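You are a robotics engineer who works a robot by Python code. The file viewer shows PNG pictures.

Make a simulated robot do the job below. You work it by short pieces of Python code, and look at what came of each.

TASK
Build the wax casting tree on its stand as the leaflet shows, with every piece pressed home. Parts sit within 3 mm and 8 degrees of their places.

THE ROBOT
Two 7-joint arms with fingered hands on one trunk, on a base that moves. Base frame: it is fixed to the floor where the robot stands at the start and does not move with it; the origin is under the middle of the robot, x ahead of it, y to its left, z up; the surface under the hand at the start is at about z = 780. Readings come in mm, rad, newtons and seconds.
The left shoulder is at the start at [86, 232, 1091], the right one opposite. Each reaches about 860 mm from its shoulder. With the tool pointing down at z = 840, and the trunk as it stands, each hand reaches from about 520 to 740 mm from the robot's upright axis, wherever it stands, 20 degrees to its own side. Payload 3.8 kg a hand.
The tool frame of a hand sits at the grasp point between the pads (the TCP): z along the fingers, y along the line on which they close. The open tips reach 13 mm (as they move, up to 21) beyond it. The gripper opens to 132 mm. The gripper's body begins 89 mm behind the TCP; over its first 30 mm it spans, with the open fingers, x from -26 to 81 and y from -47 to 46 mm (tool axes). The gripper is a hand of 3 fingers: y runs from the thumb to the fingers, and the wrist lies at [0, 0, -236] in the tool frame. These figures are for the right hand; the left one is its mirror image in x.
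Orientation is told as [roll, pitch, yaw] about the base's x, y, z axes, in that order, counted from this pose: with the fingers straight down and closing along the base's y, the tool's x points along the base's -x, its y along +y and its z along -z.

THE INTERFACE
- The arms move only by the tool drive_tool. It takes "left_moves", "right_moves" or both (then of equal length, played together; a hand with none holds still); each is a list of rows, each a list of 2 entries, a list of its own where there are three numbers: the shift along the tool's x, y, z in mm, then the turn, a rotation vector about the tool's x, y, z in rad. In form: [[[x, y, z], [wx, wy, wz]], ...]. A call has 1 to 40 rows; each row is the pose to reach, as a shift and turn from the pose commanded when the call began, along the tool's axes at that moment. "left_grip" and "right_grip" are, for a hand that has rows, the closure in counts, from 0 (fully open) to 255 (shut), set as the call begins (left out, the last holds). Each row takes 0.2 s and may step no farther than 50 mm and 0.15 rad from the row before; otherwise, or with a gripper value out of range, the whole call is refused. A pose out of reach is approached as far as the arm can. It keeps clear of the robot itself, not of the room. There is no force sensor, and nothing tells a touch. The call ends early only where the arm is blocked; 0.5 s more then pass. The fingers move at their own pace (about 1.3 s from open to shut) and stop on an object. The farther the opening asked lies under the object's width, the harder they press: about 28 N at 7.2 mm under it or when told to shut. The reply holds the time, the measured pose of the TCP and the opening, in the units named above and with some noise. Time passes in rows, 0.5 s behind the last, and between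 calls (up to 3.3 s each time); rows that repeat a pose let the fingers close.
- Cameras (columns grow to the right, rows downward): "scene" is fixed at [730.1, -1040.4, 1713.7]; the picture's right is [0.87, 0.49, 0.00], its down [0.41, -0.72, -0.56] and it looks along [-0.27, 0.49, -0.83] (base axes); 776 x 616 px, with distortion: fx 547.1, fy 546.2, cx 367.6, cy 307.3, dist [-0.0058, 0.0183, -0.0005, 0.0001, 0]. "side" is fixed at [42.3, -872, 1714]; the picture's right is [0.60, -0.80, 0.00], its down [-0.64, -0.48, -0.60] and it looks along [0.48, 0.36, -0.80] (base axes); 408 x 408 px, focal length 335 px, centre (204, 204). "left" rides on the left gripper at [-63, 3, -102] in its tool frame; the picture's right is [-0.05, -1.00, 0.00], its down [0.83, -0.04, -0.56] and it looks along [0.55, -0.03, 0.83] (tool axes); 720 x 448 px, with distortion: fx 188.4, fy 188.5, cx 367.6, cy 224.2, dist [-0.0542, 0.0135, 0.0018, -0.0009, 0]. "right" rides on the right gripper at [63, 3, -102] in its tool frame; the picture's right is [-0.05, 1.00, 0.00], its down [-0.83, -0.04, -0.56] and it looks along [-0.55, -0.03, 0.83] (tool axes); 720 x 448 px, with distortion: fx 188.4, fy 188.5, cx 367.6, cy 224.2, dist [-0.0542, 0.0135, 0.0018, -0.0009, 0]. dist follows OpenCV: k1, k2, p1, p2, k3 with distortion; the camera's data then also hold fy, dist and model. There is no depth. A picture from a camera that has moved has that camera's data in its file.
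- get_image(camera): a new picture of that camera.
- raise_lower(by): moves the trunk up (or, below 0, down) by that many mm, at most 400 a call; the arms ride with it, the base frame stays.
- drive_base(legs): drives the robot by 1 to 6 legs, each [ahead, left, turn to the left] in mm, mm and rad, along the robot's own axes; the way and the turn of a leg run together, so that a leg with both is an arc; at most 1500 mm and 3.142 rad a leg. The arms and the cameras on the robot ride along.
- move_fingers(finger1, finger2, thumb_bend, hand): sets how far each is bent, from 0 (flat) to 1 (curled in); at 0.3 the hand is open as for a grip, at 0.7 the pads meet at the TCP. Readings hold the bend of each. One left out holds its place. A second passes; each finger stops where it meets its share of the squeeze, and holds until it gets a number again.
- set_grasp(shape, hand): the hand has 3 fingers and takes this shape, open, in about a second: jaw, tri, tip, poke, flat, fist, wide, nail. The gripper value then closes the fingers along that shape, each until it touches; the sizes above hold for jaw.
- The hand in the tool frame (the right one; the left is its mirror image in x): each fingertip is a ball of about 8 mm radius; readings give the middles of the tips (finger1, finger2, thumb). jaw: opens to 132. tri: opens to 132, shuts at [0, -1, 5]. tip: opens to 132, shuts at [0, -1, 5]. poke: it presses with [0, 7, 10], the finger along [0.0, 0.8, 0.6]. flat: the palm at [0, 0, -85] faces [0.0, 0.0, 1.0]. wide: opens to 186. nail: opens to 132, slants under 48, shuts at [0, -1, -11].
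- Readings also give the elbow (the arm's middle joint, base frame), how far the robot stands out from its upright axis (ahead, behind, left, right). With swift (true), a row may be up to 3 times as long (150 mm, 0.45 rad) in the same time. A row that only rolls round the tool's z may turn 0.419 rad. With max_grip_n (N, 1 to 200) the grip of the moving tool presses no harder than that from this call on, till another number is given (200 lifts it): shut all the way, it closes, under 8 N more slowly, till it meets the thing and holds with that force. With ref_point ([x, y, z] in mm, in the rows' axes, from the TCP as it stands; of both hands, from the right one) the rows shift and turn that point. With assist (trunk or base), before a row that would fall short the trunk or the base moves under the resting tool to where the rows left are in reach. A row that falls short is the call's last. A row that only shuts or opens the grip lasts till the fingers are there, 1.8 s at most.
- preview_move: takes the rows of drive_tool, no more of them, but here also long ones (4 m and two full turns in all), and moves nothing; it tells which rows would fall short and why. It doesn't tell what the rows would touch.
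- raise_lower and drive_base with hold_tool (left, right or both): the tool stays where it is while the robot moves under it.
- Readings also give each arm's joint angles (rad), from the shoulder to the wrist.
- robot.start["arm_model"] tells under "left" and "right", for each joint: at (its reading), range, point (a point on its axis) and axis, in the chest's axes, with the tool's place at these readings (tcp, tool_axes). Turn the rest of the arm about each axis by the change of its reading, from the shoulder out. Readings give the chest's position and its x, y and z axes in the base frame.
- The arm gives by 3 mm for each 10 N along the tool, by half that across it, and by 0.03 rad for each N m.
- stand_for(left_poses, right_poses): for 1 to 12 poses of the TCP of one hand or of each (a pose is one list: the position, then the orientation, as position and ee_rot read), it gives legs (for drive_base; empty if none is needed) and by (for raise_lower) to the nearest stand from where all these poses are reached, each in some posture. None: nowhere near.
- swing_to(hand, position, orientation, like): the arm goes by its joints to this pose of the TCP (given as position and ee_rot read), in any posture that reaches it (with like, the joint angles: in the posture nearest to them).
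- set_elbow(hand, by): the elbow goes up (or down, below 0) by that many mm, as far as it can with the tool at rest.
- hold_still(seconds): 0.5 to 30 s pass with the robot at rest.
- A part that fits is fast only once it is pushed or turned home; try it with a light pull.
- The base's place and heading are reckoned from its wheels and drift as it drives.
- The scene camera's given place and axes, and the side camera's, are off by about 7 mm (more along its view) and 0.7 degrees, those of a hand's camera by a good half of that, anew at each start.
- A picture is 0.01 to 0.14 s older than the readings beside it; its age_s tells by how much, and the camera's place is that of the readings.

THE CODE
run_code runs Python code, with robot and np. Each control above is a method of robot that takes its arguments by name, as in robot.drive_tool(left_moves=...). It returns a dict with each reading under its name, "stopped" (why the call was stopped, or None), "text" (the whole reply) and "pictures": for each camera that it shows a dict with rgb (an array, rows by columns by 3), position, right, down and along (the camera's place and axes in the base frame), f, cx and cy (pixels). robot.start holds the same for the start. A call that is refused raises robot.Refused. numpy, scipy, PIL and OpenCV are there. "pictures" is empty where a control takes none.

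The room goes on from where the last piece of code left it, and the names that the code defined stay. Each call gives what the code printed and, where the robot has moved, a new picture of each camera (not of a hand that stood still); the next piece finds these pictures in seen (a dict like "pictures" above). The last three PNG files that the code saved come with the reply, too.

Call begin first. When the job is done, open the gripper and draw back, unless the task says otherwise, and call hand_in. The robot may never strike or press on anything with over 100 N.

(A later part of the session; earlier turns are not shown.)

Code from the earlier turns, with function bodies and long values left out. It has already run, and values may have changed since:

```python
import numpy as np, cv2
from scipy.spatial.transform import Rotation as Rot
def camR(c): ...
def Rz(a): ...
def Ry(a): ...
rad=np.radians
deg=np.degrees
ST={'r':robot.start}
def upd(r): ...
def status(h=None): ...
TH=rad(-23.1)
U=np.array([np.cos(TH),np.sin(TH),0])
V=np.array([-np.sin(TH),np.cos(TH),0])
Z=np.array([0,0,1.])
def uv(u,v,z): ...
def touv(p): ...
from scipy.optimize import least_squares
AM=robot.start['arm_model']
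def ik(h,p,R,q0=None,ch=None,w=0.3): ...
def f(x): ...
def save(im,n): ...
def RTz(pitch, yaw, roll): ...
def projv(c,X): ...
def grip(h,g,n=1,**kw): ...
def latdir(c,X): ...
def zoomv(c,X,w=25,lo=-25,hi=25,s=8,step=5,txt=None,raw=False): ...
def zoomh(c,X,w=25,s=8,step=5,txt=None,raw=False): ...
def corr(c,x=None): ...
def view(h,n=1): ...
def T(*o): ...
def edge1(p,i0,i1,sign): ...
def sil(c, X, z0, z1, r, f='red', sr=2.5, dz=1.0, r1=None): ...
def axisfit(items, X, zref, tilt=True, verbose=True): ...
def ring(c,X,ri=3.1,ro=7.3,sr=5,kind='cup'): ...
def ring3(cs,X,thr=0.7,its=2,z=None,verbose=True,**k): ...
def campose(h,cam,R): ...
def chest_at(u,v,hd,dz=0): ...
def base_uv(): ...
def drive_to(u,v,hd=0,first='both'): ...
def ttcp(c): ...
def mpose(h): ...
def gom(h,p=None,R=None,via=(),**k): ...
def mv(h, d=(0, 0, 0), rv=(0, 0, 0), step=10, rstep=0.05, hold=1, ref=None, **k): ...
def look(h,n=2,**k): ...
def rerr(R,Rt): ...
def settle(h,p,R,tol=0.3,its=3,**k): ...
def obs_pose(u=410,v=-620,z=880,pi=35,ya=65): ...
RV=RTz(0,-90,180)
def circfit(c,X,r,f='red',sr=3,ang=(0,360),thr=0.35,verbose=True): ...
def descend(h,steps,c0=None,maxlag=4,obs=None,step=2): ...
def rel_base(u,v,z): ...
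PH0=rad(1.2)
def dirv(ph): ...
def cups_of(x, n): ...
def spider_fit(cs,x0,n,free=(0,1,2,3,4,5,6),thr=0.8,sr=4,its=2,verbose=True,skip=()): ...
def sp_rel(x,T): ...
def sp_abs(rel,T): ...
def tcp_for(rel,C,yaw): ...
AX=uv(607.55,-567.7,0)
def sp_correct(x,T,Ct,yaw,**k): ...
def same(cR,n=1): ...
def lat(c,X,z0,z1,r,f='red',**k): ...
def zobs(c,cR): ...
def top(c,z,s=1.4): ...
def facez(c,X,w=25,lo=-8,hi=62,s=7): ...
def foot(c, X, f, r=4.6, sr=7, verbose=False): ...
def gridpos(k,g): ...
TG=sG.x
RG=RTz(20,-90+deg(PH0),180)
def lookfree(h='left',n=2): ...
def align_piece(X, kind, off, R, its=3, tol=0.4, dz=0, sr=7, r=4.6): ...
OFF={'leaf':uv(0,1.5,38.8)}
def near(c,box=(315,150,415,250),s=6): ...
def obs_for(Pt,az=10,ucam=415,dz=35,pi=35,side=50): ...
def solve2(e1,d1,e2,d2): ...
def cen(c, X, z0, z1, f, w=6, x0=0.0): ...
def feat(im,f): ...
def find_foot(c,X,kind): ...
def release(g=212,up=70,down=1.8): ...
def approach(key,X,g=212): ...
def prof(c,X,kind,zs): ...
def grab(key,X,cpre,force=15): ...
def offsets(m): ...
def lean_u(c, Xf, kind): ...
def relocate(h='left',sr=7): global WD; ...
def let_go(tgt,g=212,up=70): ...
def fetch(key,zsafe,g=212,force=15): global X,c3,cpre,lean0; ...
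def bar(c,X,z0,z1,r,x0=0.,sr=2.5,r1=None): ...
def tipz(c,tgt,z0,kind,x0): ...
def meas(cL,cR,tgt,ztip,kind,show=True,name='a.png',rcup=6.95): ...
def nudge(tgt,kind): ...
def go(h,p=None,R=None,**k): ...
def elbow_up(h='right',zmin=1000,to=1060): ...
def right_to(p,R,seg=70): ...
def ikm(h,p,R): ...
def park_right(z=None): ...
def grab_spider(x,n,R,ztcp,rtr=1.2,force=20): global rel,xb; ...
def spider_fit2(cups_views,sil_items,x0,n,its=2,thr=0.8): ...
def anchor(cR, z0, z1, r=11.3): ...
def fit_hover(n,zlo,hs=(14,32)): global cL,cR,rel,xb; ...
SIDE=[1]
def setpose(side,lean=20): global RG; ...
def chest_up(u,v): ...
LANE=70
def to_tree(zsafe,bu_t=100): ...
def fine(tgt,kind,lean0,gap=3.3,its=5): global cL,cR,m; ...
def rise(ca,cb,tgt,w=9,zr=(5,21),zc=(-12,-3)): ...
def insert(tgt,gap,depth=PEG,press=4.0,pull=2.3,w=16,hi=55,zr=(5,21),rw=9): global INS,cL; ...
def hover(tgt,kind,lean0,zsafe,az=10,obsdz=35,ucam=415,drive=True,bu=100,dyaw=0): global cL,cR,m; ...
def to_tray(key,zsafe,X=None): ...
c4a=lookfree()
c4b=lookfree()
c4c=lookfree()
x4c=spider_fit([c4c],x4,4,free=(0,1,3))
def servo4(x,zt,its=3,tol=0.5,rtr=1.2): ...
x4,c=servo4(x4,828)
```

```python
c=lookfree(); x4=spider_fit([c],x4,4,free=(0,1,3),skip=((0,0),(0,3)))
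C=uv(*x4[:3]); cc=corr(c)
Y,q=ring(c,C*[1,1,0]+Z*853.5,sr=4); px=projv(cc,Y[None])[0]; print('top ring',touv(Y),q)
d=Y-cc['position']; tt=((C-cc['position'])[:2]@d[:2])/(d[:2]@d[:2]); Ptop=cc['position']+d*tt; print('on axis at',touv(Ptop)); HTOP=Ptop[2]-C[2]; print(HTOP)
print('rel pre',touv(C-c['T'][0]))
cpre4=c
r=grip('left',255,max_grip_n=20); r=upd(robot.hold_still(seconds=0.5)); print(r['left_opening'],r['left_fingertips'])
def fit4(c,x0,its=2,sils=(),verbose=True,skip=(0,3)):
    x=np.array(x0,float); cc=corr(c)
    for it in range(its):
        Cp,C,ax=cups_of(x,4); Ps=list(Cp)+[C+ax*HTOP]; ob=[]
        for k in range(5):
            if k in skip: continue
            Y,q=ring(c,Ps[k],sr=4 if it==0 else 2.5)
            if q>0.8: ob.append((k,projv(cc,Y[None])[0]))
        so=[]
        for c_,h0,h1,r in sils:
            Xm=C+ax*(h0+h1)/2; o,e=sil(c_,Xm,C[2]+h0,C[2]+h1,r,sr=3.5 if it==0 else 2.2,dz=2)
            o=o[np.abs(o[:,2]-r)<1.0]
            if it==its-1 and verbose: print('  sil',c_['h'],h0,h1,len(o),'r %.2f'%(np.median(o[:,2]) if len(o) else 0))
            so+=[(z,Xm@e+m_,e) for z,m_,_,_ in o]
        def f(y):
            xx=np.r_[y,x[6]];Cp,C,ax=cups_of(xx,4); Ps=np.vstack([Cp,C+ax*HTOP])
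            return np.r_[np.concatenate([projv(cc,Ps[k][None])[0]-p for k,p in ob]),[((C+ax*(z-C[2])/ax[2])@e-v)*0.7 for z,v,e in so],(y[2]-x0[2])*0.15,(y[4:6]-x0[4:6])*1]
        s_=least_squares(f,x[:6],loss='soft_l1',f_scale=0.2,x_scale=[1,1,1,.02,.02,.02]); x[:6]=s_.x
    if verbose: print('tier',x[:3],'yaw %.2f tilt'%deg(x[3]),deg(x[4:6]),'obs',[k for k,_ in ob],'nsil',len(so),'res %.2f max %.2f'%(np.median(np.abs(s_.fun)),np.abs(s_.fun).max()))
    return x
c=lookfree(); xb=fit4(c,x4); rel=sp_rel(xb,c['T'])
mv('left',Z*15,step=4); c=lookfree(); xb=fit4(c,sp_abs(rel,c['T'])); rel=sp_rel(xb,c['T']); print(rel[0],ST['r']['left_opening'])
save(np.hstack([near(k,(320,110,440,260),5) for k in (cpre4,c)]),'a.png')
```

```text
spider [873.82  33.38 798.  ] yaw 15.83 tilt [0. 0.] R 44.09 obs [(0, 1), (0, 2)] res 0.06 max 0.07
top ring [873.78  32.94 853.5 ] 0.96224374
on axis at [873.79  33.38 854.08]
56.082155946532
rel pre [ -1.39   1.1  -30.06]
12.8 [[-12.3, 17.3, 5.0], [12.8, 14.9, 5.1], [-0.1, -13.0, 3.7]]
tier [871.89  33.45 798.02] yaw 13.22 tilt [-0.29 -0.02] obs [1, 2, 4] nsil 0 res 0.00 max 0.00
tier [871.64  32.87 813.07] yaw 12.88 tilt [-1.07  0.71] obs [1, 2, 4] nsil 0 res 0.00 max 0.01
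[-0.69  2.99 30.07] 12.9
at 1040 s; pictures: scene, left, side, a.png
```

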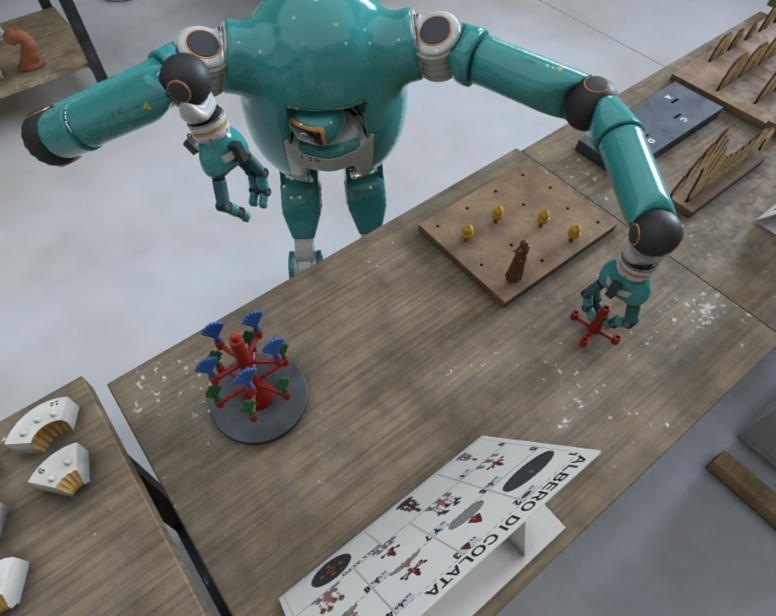

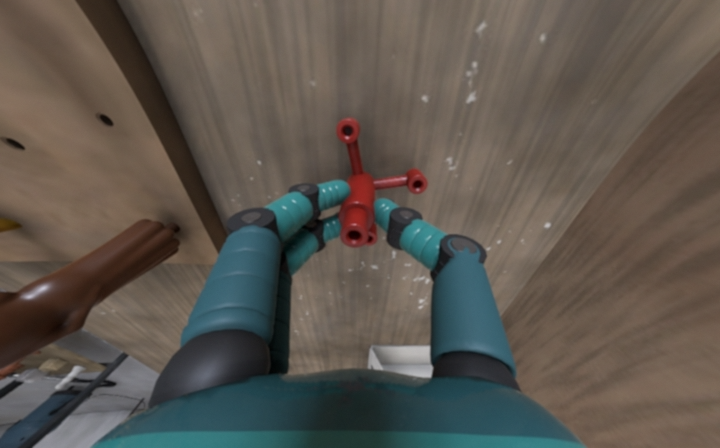

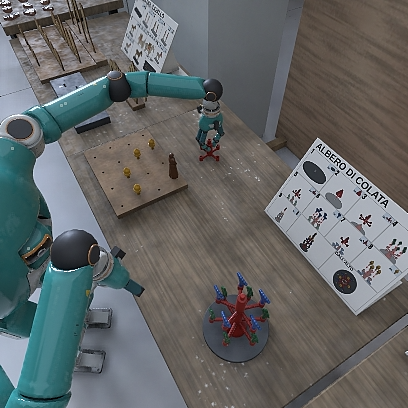

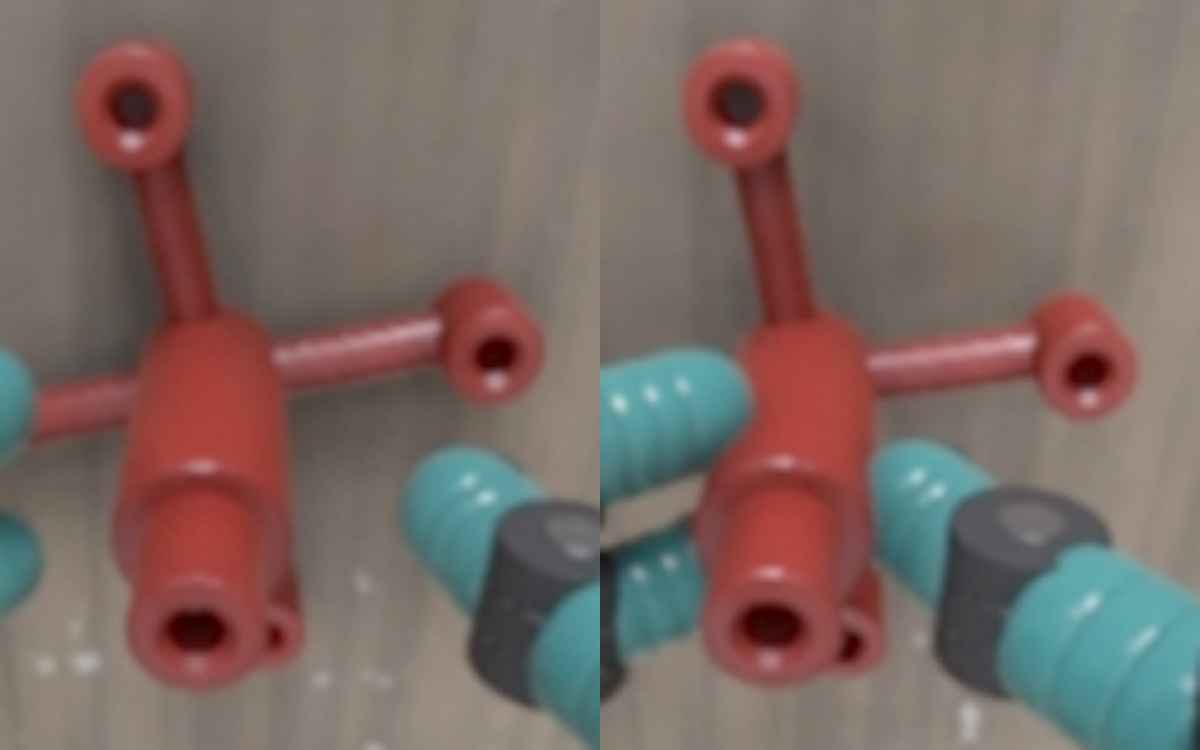

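```python
gom('left',uv(870,30,920),RV,step=20); gom('left',uv(835,-10,1020),RV,step=20)
gom('left',rel_base(520,130,1030),Rz(rad(-29))@RV,step=25,hold=1)
drive_to(LANE,-100,hd=0)
upd(robot.raise_lower(by=100)); DU=60
status(); park_right()
gom('left',rel_base(500,60,1120),Rz(rad(-6))@RV,step=25)
drive_to(100,-560)
c=lookfree(); xb=fit4(c,sp_abs(rel,c['T'])); rel=sp_rel(xb,c['T']); print(rel[0]); status()
```

```text
base [  70.69 -101.7    -0.02]
left [ 559.1 -126.6 1114.2] rot deg [ 0.11  0.17 72.54] open 12.5 q [ 1.63  0.73 -0.84  1.32  1.52 -2.   -2.2 ] elb [ 441.7  121.1 1229.8]
right [ 371.1 -362.9 1103.6] rot deg [  0.17 -15.13  37.7 ] open 21.9 q [ 1.36  1.04 -0.63  2.    1.68 -1.78 -1.31] elb [ 145.1 -598.2 1196.8]
t 1050.5 base [24.2, -91.3, -0.319] chest [7.3, -85.9, 1182.8] trunk [-482.0, 0.0] out [579.0, 280.0, 414.0, 517.0]
base [  96.46 -559.36   -0.31]
tier [ 598.52 -497.82 1091.69] yaw 5.83 tilt [-0.    0.81] obs [1, 2, 4] nsil 0 res 0.01 max 0.04
[-0.78  2.54 29.82]
left [ 400.8 -632.6 1121.7] rot deg [ 0.11  0.06 65.66] open 12.5 q [ 1.8   0.66 -1.09  1.29  1.71 -1.84 -2.19] elb [ 318.4 -358.5 1274.3]
right [ 198.8 -777.1 1112.2] rot deg [ -0.11 -15.01  36.73] open 21.9 q [ 1.41  1.11 -0.64  2.2   1.79 -1.73 -1.11] elb [    9.2 -1049.   1213.8]
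t 1057.5 base [-94.8, -534.0, -0.324] chest [-112.0, -528.5, 1184.3] trunk [-481.0, 0.0] out [561.0, 280.0, 367.0, 529.0]
at 1057 s; pictures: scene, right, left, side
```

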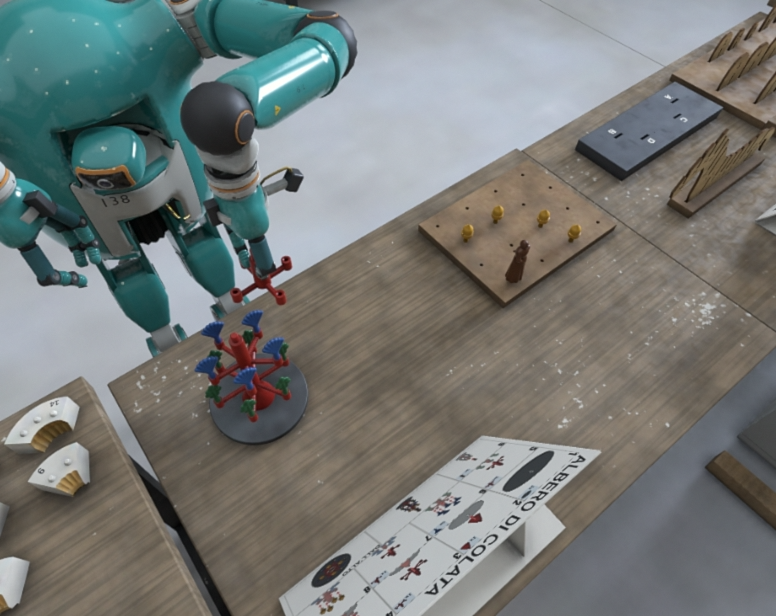

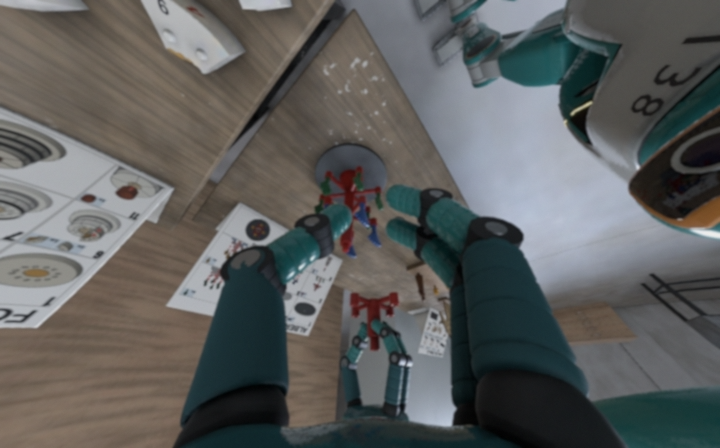

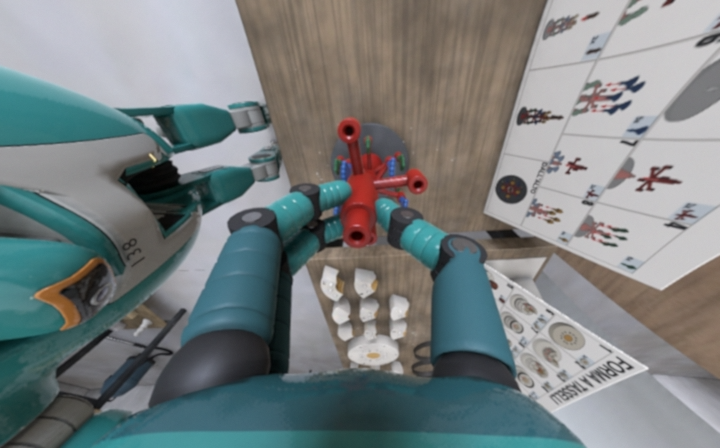

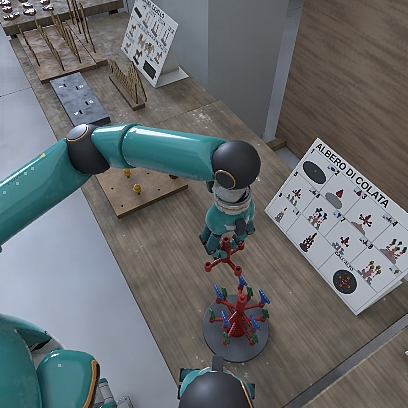

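```python
c=relocate(sr=9); c=relocate()
AX2=uv(607.2,-568.0,0)
p,Ro=obs_for(AX+Z*995,2,415,22); print(touv(p),ikm('right',p,Ro)); right_to(p,Ro)
tp,R=tcp_for(rel,AX2+Z*(1005.5+17.1+25),PH0); print(touv(tp),ikm('left',tp,R))
gom('left',tp*[1,1,0]+Z*1115,R,step=20); gom('left',tp,R,step=12,hold=2)
cL=look('left'); cR=look('right')
xb=fit4(cL,sp_abs(rel,cL['T']))
save(np.hstack([zoomv(cR,AX2+Z*1005,65,-30,100,6,step=10),zoomv(cL,AX2+Z*1005,40,-30,100,6,step=10)]),'a.png')
```

```text
relocate: coarse [ 1.12 -0.86] shift [ 0.23 -1.4  -0.85] mrad [ 0.83 -2.46  4.44] sd 0.26
relocate: coarse [1.11 0.4 ] shift [-0.07 -0.07 -0.89] mrad [ 1.08 -2.6   0.42] sd 0.26
[ 485.16 -489.5   969.58] ([1.58, 0.7, -1.37, 2.15, 0.99, -1.1, -0.55], np.float64(0.0), np.float64(0.36))
  short by [-0.55 -3.15  1.01] 0.18324856679027168 
[ 609.51 -569.65 1077.4 ] ([1.97, 0.5, -1.46, 1.12, 1.9, -1.59, -2.31], np.float64(0.0), np.float64(0.41))
reg left 265 34 med 0.31 dx [ 1.37 -0.51 -0.04  0.58  2.78  1.7 ] sd 0.22
reg right 15 29 med 0.29 dx [-2.19  1.46  1.7  -0.72 -0.8   0.39] sd 0.72
tier [ 609.33 -567.09 1048.36] yaw 0.79 tilt [-0.07  0.08] obs [1, 2, 4] nsil 0 res 0.00 max 0.01
at 1064 s; pictures: scene, right, left, side, a.png
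```

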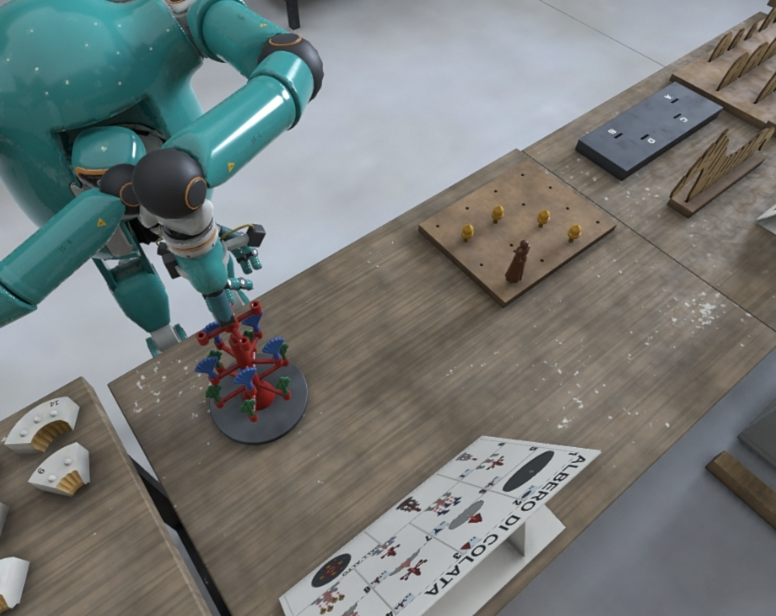

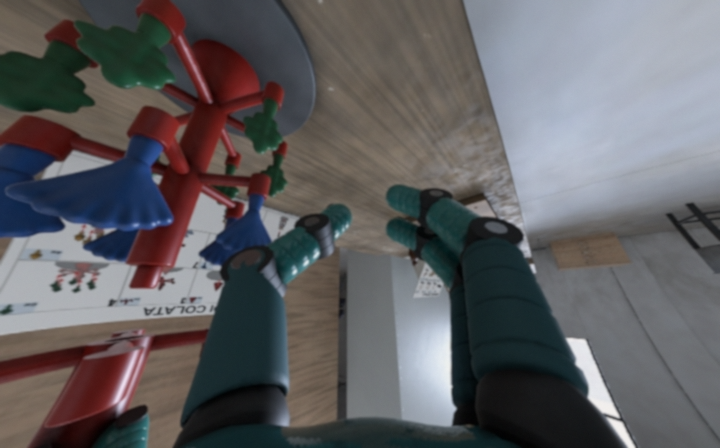

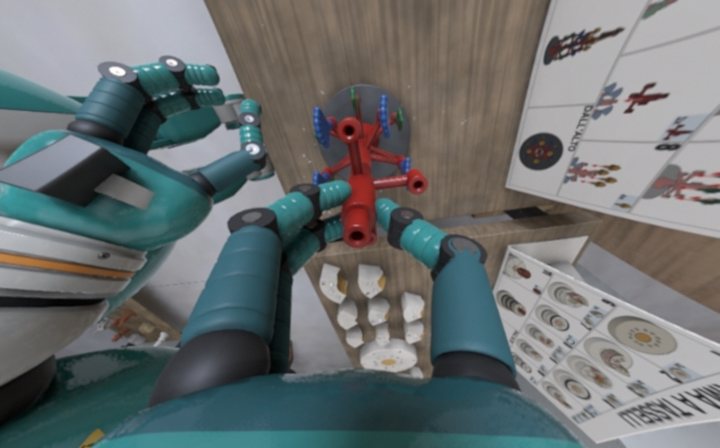

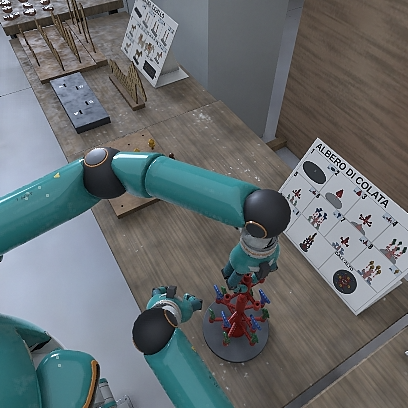

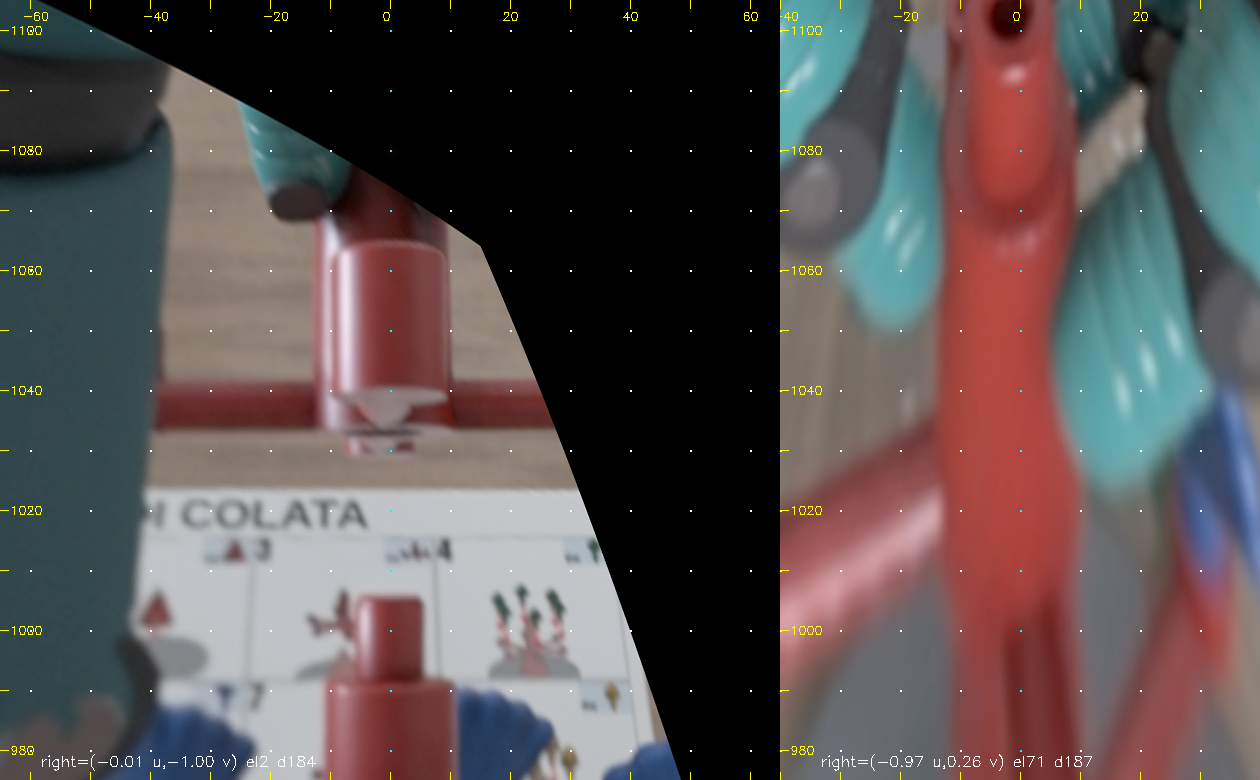

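```python
rel=sp_correct(xb,cL['T'],AX2+Z*(1005.8+17.1+8),PH0,step=6)
def hov4(show=True):
    global cL,cR,xb,rel
    cL=look('left',verbose=False); cR=look('right',verbose=False)
    x,g=bar(cR,AX2,995,1004,5.0,sr=2.5); x2,g=bar(cR,AX2,984,990,11.2,sr=2.5); e,d=latdir(corr(cR),AX2+Z*1000); print(' peg %.2f trunk %.2f'%(x,x2))
    cR=dict(cR); cR['dx']=cR['dx'].copy(); cR['dx'][:3]+=camR(corr(cR)).T@(-e*x)
    xb=fit4(cL,sp_abs(rel,cL['T']),sils=[(cR,6,16,11.2)]); rel=sp_rel(xb,cL['T'])
    print(' off',touv(uv(*xb[:3])-AX2)[:2],'gap %.1f'%(xb[2]-17.1-1005.8))
    if show: save(np.hstack([zoomv(cR,AX2+Z*1005,30,-25,60,9),zoomv(cL,AX2+Z*1005,30,-25,60,9)]),'a.png')
hov4()
```

```text
move [ -2.08  -0.94 -17.47] [0.08 0.07 0.41]
 peg 0.45 trunk 0.20
  sil right 6 16 6 r 11.32
tier [ 606.8  -567.82 1031.87] yaw 0.41 tilt [0.34 0.46] obs [1, 2, 4] nsil 6 res 0.08 max 0.90
 off [-0.4   0.18] gap 9.0
at 1065 s; pictures: scene, left, side, a.png
```

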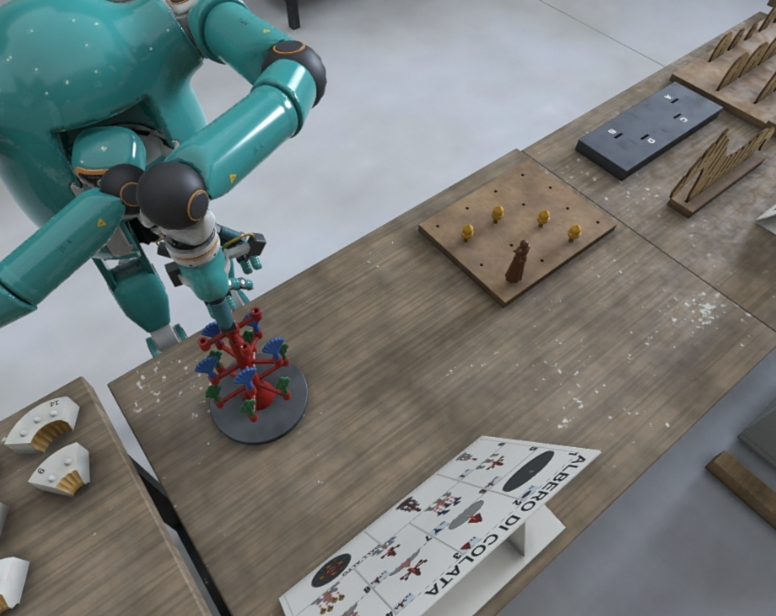

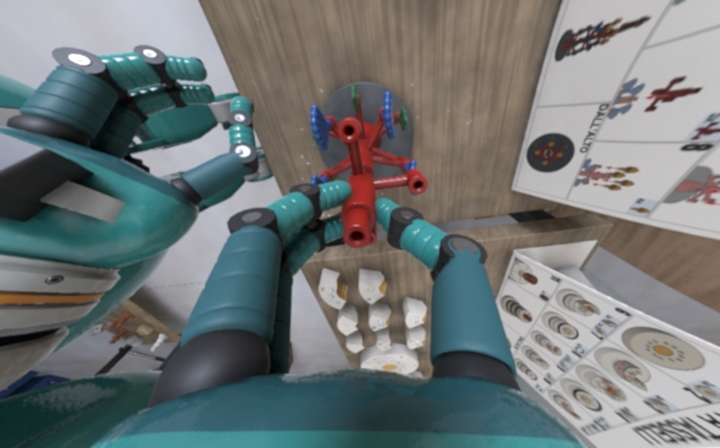

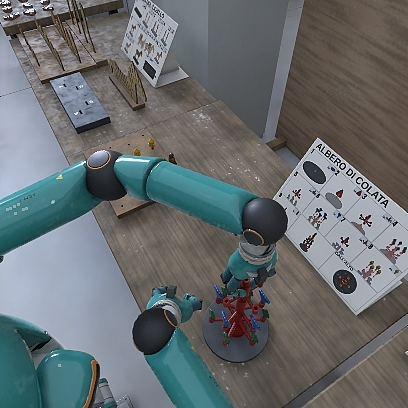

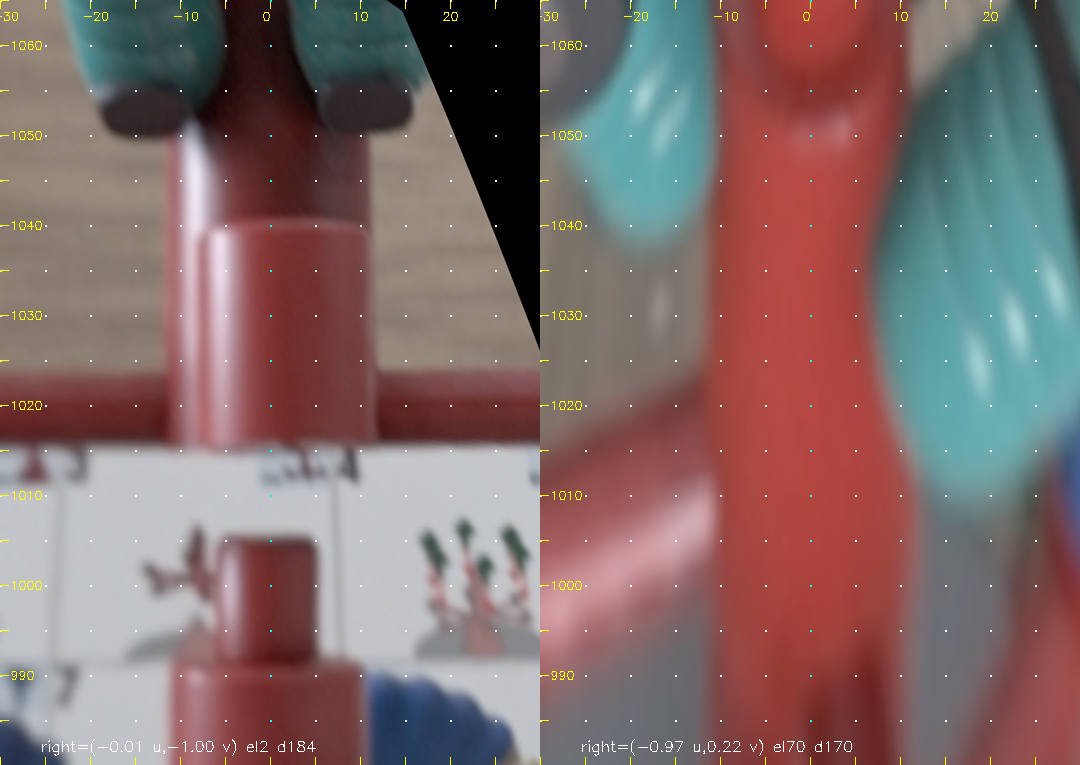

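```python
rel=sp_correct(xb,cL['T'],AX2+Z*(1005.8+17.1+2.2),PH0,step=4)
hov4()
off=np.linalg.norm((uv(*xb[:3])-AX2)[:2]); gap=xb[2]-17.1-1005.8+1.0
if off<0.8:
    ok=insert(AX2+Z*992,gap,depth=14,press=5,w=40,hi=50,zr=(3,14),rw=25); print(ok)
```

```text
move [ 0.26 -0.38 -6.77] [ 0.47 -0.34  0.79]
 peg 0.50 trunk 0.20
  sil right 6 16 6 r 11.39
tier [ 607.27 -568.17 1025.08] yaw 1.08 tilt [ 0.08 -0.02] obs [1, 2, 4] nsil 6 res 0.05 max 1.20
 off [ 0.07 -0.17] gap 2.2
pressed: in 13.8 load 5.2
pulled: hand rose 1.2 load -1.1 piece rose -0.73 (cup -0.83)
pressed again: in 13.7 load 5.3
cmd:lag(du,dv) 4.4:0.1(0.1,0.4) 6.5:-0.5(0.1,0.3) 8.6:0.2(0.2,0.4) 15.6:-0.4(0.2,1.2) 18.7:1.9(0.1,0.9) 20.9:4.1(-0.2,0.8) 22.1:5.1(0.2,0.9) 16.3:0.1(-0.0,0.7) 14.5:-1.3(0.2,0.8) 22.1:5.1(0.4,0.5) OK
True
at 1079 s; pictures: scene, left, side, a.png, c.png
```

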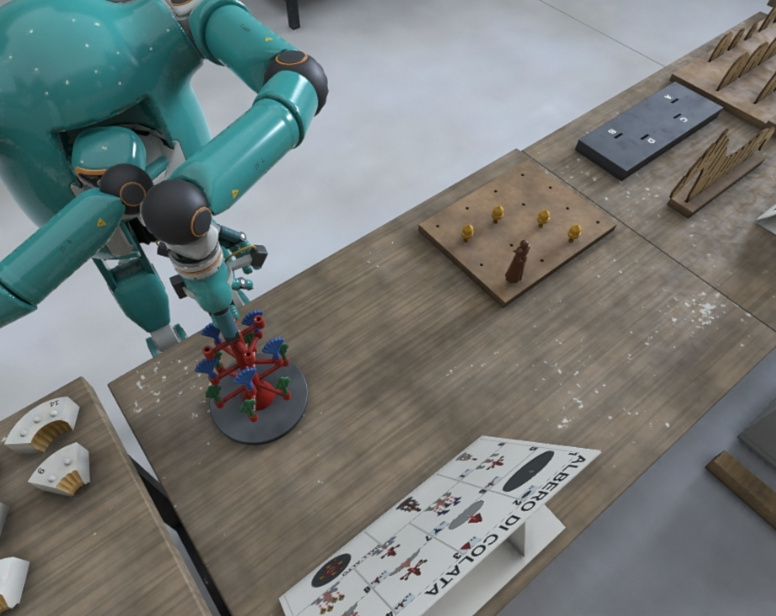

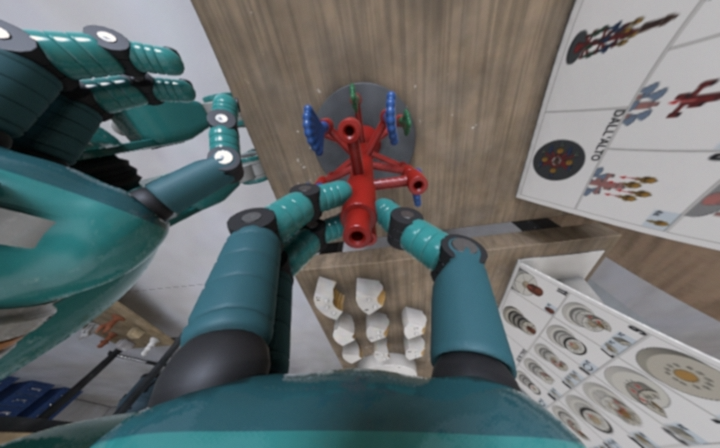

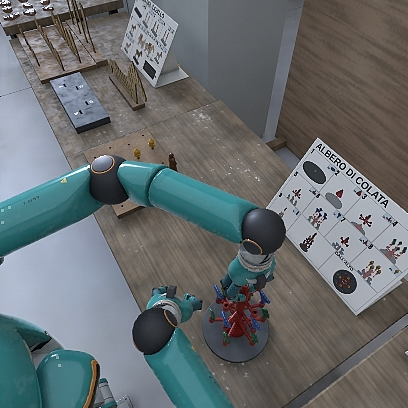

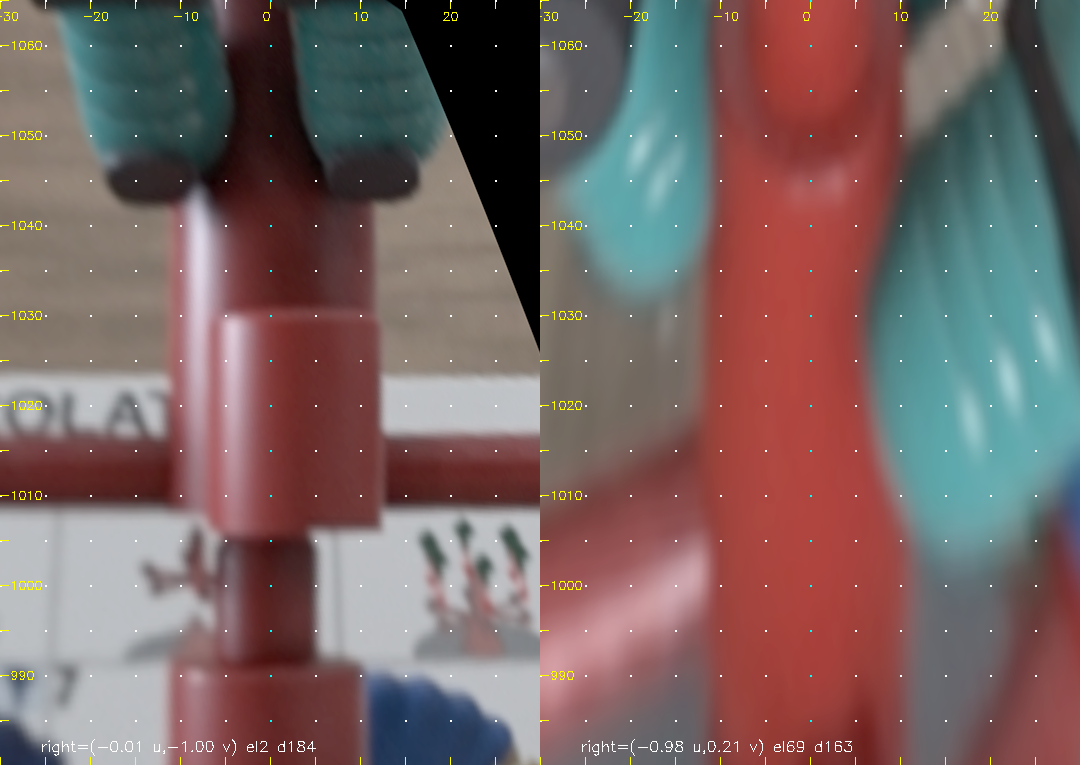

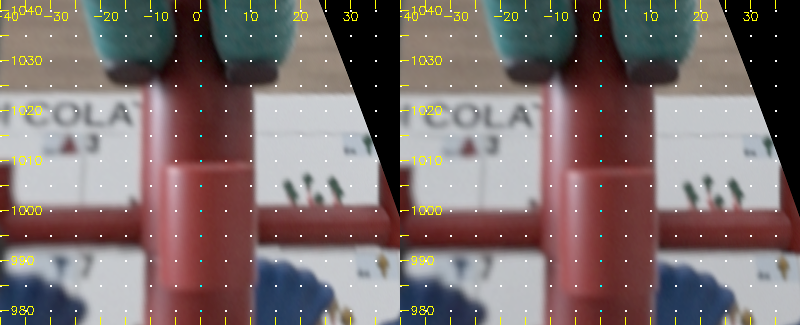

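```python
grip('left',170); mv('left',Z*60,step=12)
cRs=look('right',verbose=False)
pc,Rc=campose('left',AX2+Z*1200+V*5,RV); gom('left',pc,Rc,step=20,hold=2); print(touv(pc))
c1=look('left')
gom('left',pc+V*55+U*5,Rc,step=20,hold=2); c2=look('left')
x3=spider_fit([c1,c2],[607.3,-568,1009,PH0,0,0,44.1],4,free=(0,1,2,3,4,5,6))
x3b=spider_fit([c1,c2],[607.3,-568,1009.1,PH0,0,0,44.1],4,free=(0,1,3))
CUP3=cups_of(x3b,4)[0]+Z*0.9; print([touv(p) for p in CUP3])
TOPC=ring3([c1,c2],AX2+Z*1065); print(TOPC)
save(np.hstack([zoomh(c1,AX2+Z*1009,70,5,step=10),zoomv(cRs,AX2+Z*1000,70,-70,70,5,step=10)]),'a.png')
```

```text
short by [ 1.85 -0.06  2.9 ] 0.1702563301499868 
[ 610.2 -626.  1098. ]
reg left 249 41 med 0.38 dx [ 2.64 -0.31  0.08  1.18  2.83  1.22] sd 0.26
reg left 261 54 med 0.29 dx [ 1.76  0.11 -0.05  1.38  0.54  2.8 ] sd 0.23
spider [ 607.48 -568.11 1007.69] yaw 1.58 tilt [0.14 1.09] R 44.09 obs [(0, 0), (0, 1), (0, 2), (0, 3), (1, 0), (1, 1), (1, 2), (1, 3)] res 0.06 max 0.16
spider [ 607.54 -568.06 1009.1 ] yaw 1.56 tilt [0. 0.] R 44.10 obs [(0, 0), (0, 1), (0, 2), (0, 3), (1, 0), (1, 1), (1, 2), (1, 3)] res 0.14 max 0.81
[array([ 608.75, -612.14, 1010.  ]), array([ 651.63, -566.85, 1010.  ]), array([ 606.34, -523.97, 1010.  ]), array([ 563.46, -569.26, 1010.  ])]
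ring [ 607.5  -568.19 1063.66] q [0.95 0.93] e [ 0.  0. -0. -0.]
[ 335.87 -760.98 1063.66]
at 1085 s; pictures: scene, left, side, a.png
```

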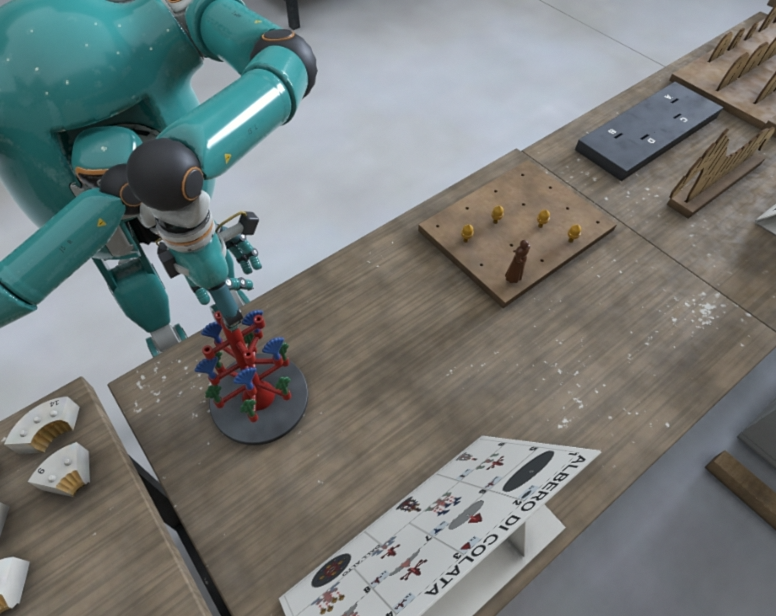

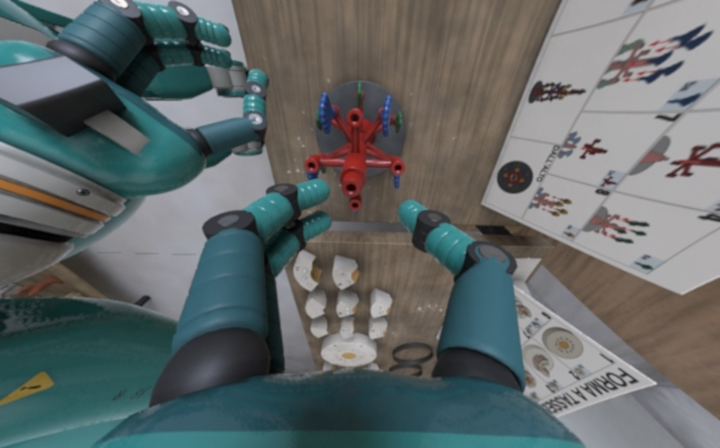

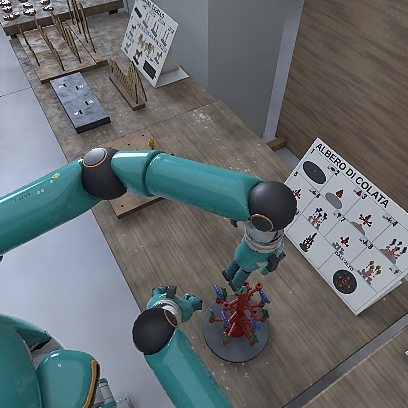

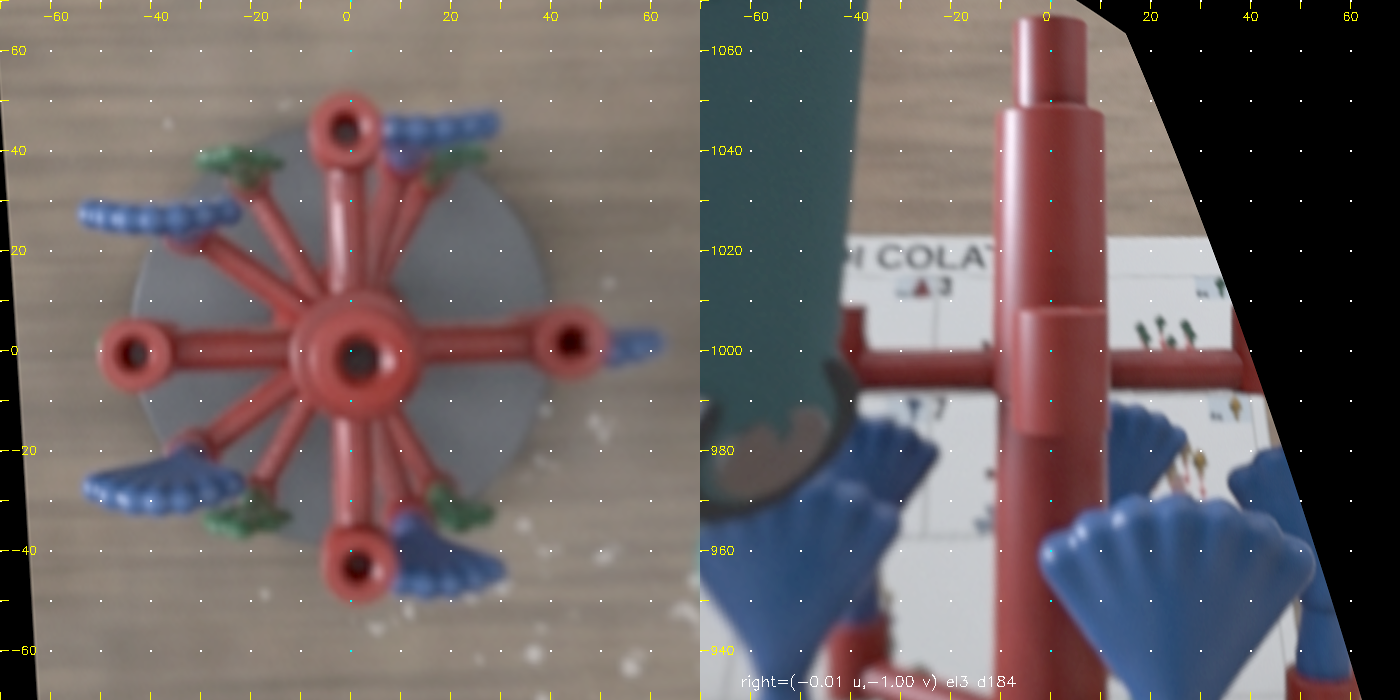

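```python
CUP3=CUP3-Z*0.6; TOPC=uv(607.5,-568.15,1065.0)
def chest_up2(u,v,hd=0):
    Rb=Rz(TH+rad(hd)); return uv(u,v,0)+Rb@np.array([-12,0,1180.]),Rb@Ry(rad(8.7))
def RGp(psi,lean): return RTz(lean,-90+psi+deg(PH0),180)
for nm,k,psi,lean,opts in (('far',1,-135,20,[(100,-660,0),(100,-620,-15),(100,-660,-15)]),('far',1,-135,12,[(100,-660,0),(100,-620,-15)]),('right',0,-180,24,[(100,-660,0)]),('near',3,45,24,[(80,-540,0),(80,-620,0),(80,-680,0)]),('left',2,0,24,[(100,-540,0)])):
    for o in opts:
        for z in (1042,1140):
            q0=np.array([1.9,0.5,-1.4,1.1,1.9,-1.5,np.clip(-2.2-rad(psi),-2.9,2.9)])
            q,e,mg=ik('left',CUP3[k]*[1,1,0]+Z*z,RGp(psi,lean),q0=q0,ch=chest_up2(*o)); print(nm,psi,lean,o,z,np.round(q,2),round(e,1),round(mg,2))
print(np.round(AM['left']['range'],2))
for key,psi,lean in (('B1',-135,20),('B2',-180,24),('C3',45,24),('D3',0,24)):
    X=gridpos(key,TG); t=touv(X)
    for dv in (-110,-170,-250):
        q0=np.array([1.5,0.5,-1.2,1.1,1.7,-1.3,np.clip(-2.2-rad(psi),-2.9,2.9)])
        q,e,mg=ik('left',X+Z*30,RGp(psi,lean),q0=q0,ch=chest_up2(float(np.clip(t[0]-530,LANE,115)),t[1]+dv)); print(key,np.round(t),dv,np.round(q,2),round(e,1),round(mg,2))
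```

```text
far -135 20 (100, -660, 0) 1042 [ 1.94  0.3  -1.67  0.5   1.94 -1.91  1.36] 0.0 0.1
far -135 20 (100, -660, 0) 1140 [ 2.17  0.19 -2.55  0.26  2.78 -1.99  1.12] 7.4 0.02
far -135 20 (100, -620, -15) 1042 [ 1.95  0.73 -1.76  1.03  2.08 -1.78  1.69] 0.0 0.23
far -135 20 (100, -620, -15) 1140 [ 2.12  0.7  -1.82  0.87  2.18 -1.95  1.59] 0.0 0.06
far -135 20 (100, -660, -15) 1042 [ 1.96  0.84 -1.78  1.14  2.07 -1.76  1.67] 0.0 0.25
far -135 20 (100, -660, -15) 1140 [ 2.13  0.82 -1.85  0.99  2.17 -1.92  1.58] 0.0 0.09
far -135 12 (100, -660, 0) 1042 [ 1.96  0.5  -1.64  0.86  1.98 -1.72  1.52] 0.0 0.29
far -135 12 (100, -660, 0) 1140 [ 2.1   0.45 -1.67  0.63  2.05 -1.9   1.4 ] 0.0 0.1
far -135 12 (100, -620, -15) 1042 [ 1.94  0.86 -1.68  1.23  2.02 -1.65  1.78] 0.0 0.35
far -135 12 (100, -620, -15) 1140 [ 2.12  0.83 -1.74  1.08  2.13 -1.81  1.69] 0.0 0.2
right -180 24 (100, -660, 0) 1042 [ 2.1   0.39 -1.78  1.09  1.93 -1.7   1.03] 0.0 0.3
right -180 24 (100, -660, 0) 1140 [ 2.26  0.38 -1.8   0.95  2.04 -1.84  0.9 ] 0.0 0.17
near 45 24 (80, -540, 0) 1042 [ 1.82  0.77 -1.34  1.79  1.51 -1.19 -0.88] 0.0 0.73
near 45 24 (80, -540, 0) 1140 [ 1.99  0.79 -1.29  1.68  1.72 -1.31 -0.97] 0.0 0.7
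near 45 24 (80, -620, 0) 1042 [ 1.75  0.99 -1.31  1.92  1.55 -1.18 -0.99] 0.0 0.6
near 45 24 (80, -620, 0) 1140 [ 1.93  1.02 -1.27  1.81  1.76 -1.3  -1.08] 0.0 0.7
near 45 24 (80, -680, 0) 1042 [ 1.67  1.16 -1.27  1.97  1.59 -1.18 -1.12] 0.0 0.54
near 45 24 (80, -680, 0) 1140 [ 1.88  1.18 -1.25  1.86  1.8  -1.31 -1.19] 0.0 0.65
left 0 24 (100, -540, 0) 1042 [ 1.63  0.8  -1.14  1.5   1.82 -1.34 -2.08] 0.0 0.67
left 0 24 (100, -540, 0) 1140 [ 1.82  0.81 -1.12  1.39  1.96 -1.47 -2.09] 0.0 0.54
[[-1.15  2.97]
 [-0.4   2.57]
 [-2.57  2.57]
 [ 0.03  2.51]
 [-2.86  2.86]
 [-2.01  2.01]
 [-3.    3.  ]]
B1 [552. -18. 802.] -110 [ 1.62  0.48 -1.67  1.1   1.77 -1.52  1.73] 0.0 0.48
B1 [552. -18. 802.] -170 [ 1.59  0.63 -1.68  1.22  1.74 -1.5   1.69] 0.0 0.51
B1 [552. -18. 802.] -250 [ 1.55  0.81 -1.67  1.3   1.69 -1.49  1.59] 0.0 0.52
B2 [550.  72. 802.] -110 [ 1.69  0.46 -1.77  1.34  1.56 -1.48  1.25] 0.0 0.53
B2 [550.  72. 802.] -170 [ 1.66  0.62 -1.77  1.46  1.5  -1.46  1.22] 0.0 0.54
B2 [550.  72. 802.] -250 [ 1.59  0.83 -1.74  1.57  1.41 -1.45  1.14] 0.0 0.56
C3 [618. 144. 802.] -110 [ 1.21  0.89 -1.22  1.68  1.18 -1.   -1.25] 0.0 0.83
C3 [618. 144. 802.] -170 [ 1.14  1.01 -1.17  1.7   1.25 -0.97 -1.39] 0.0 0.81
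C3 [618. 144. 802.] -250 [ 1.03  1.15 -1.07  1.67  1.38 -0.94 -1.62] 0.0 0.85
D3 [687. 166. 802.] -110 [ 1.23  0.68 -1.04  1.1   1.61 -1.23 -2.58] 0.0 0.43
D3 [687. 166. 802.] -170 [ 1.18  0.77 -0.98  1.1   1.64 -1.27 -2.68] 0.0 0.32
D3 [687. 166. 802.] -250 [ 1.12  0.85 -0.89  1.02  1.66 -1.34 -2.86] 0.0 0.14
at 1085 s; pictures: none, as the robot has not moved
```

```python
PSI=[0]; LEAN=[0]; BV=[-540]; HD=[0]
def setpose2(psi,lean,h=30,rtr=2.0):
    global RG
    PSI[0]=psi; LEAN[0]=lean; RG=RGp(psi,lean); SIDE[0]=1 if psi<120 else -1
    OFF['acorn']=Z*h-RG[:,2]*4.5-RG[:,1]*rtr
def camdir(): return Rz(rad(PSI[0]))@V
def cur_psi():
    p,R=mpose('left'); y=touv(R[:,1]); a=deg(np.arctan2(-y[1],-y[0]))-deg(PH0); return (a+60)%360-60
def wind(p,psi,lean):
    # turns the empty or loaded left hand the free way round, in steps under 100 degrees
    a=cur_psi(); n=int(np.ceil(abs(psi-a)/100)) or 1
    for i in range(1,n+1): gom('left',p,RGp(a+(psi-a)*i/n,lean if i==n else 5),step=30)
def to_tray2(key,zsafe,dv=-170,X=None):
    X=gridpos(key,TG) if X is None else X; t=touv(X)
    p,R=mpose('left'); gom('left',p*[1,1,0]+Z*max(zsafe,p[2]),step=25)
    gom('left',rel_base(490,130,zsafe)); park_right()
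    wind(rel_base(480,130,zsafe),PSI[0],LEAN[0]*0.6)
    bu=float(np.clip(t[0]-530,LANE,115)); bv=t[1]+dv; drive_to(LANE,bv)
    if bu>LANE+25: drive_to(bu,bv)
    return X
print(cur_psi())
setpose2(228,15); print(touv(OFF['acorn']),touv(camdir()))
X=to_tray2('B1',1140); status()
grip('left',190)
gom('left',X+Z*150+camdir()*50,RG,step=30); gom('left',X+Z*50+camdir()*55,RGp(228,30),step=20,hold=2)
c=lookfree(); Y=find_foot(c,X,'acorn'); print(touv(X),None if Y is None else touv(Y)); ca1=c
save(zoomv(c,X,30,-15,70,10),'a.png')
```

```text
-1.0740793986615813
[-0.43 -2.28 34.35] [ 0.74 -0.67  0.  ]
base [  73.94 -190.98    0.34]
left [ 492.6 -203.5 1141.7] rot deg [  0.17   8.88 -59.24] open 44.0 q [ 2.09  0.82 -1.6   1.31  2.09 -1.75  1.75] elb [ 380.5   35.5 1354.3]
right [ 289.5 -418.7 1107.6] rot deg [  0.23 -15.07  36.78] open 21.9 q [ 1.4   1.13 -0.65  2.21  1.79 -1.72 -1.12] elb [  98.  -691.2 1217.4]
t 1103.5 base [1.3, -173.8, -0.317] chest [-20.3, -168.6, 1183.2] trunk [-481.0, 0.0] out [569.0, 280.0, 394.0, 532.0]
  short by [-1.12  0.79  7.2 ] 1.524005996284932 
[552.26 -17.5  802.4 ] [524.63  -4.68 802.4 ]
at 1108 s; pictures: scene, right, left, side, a.png
```

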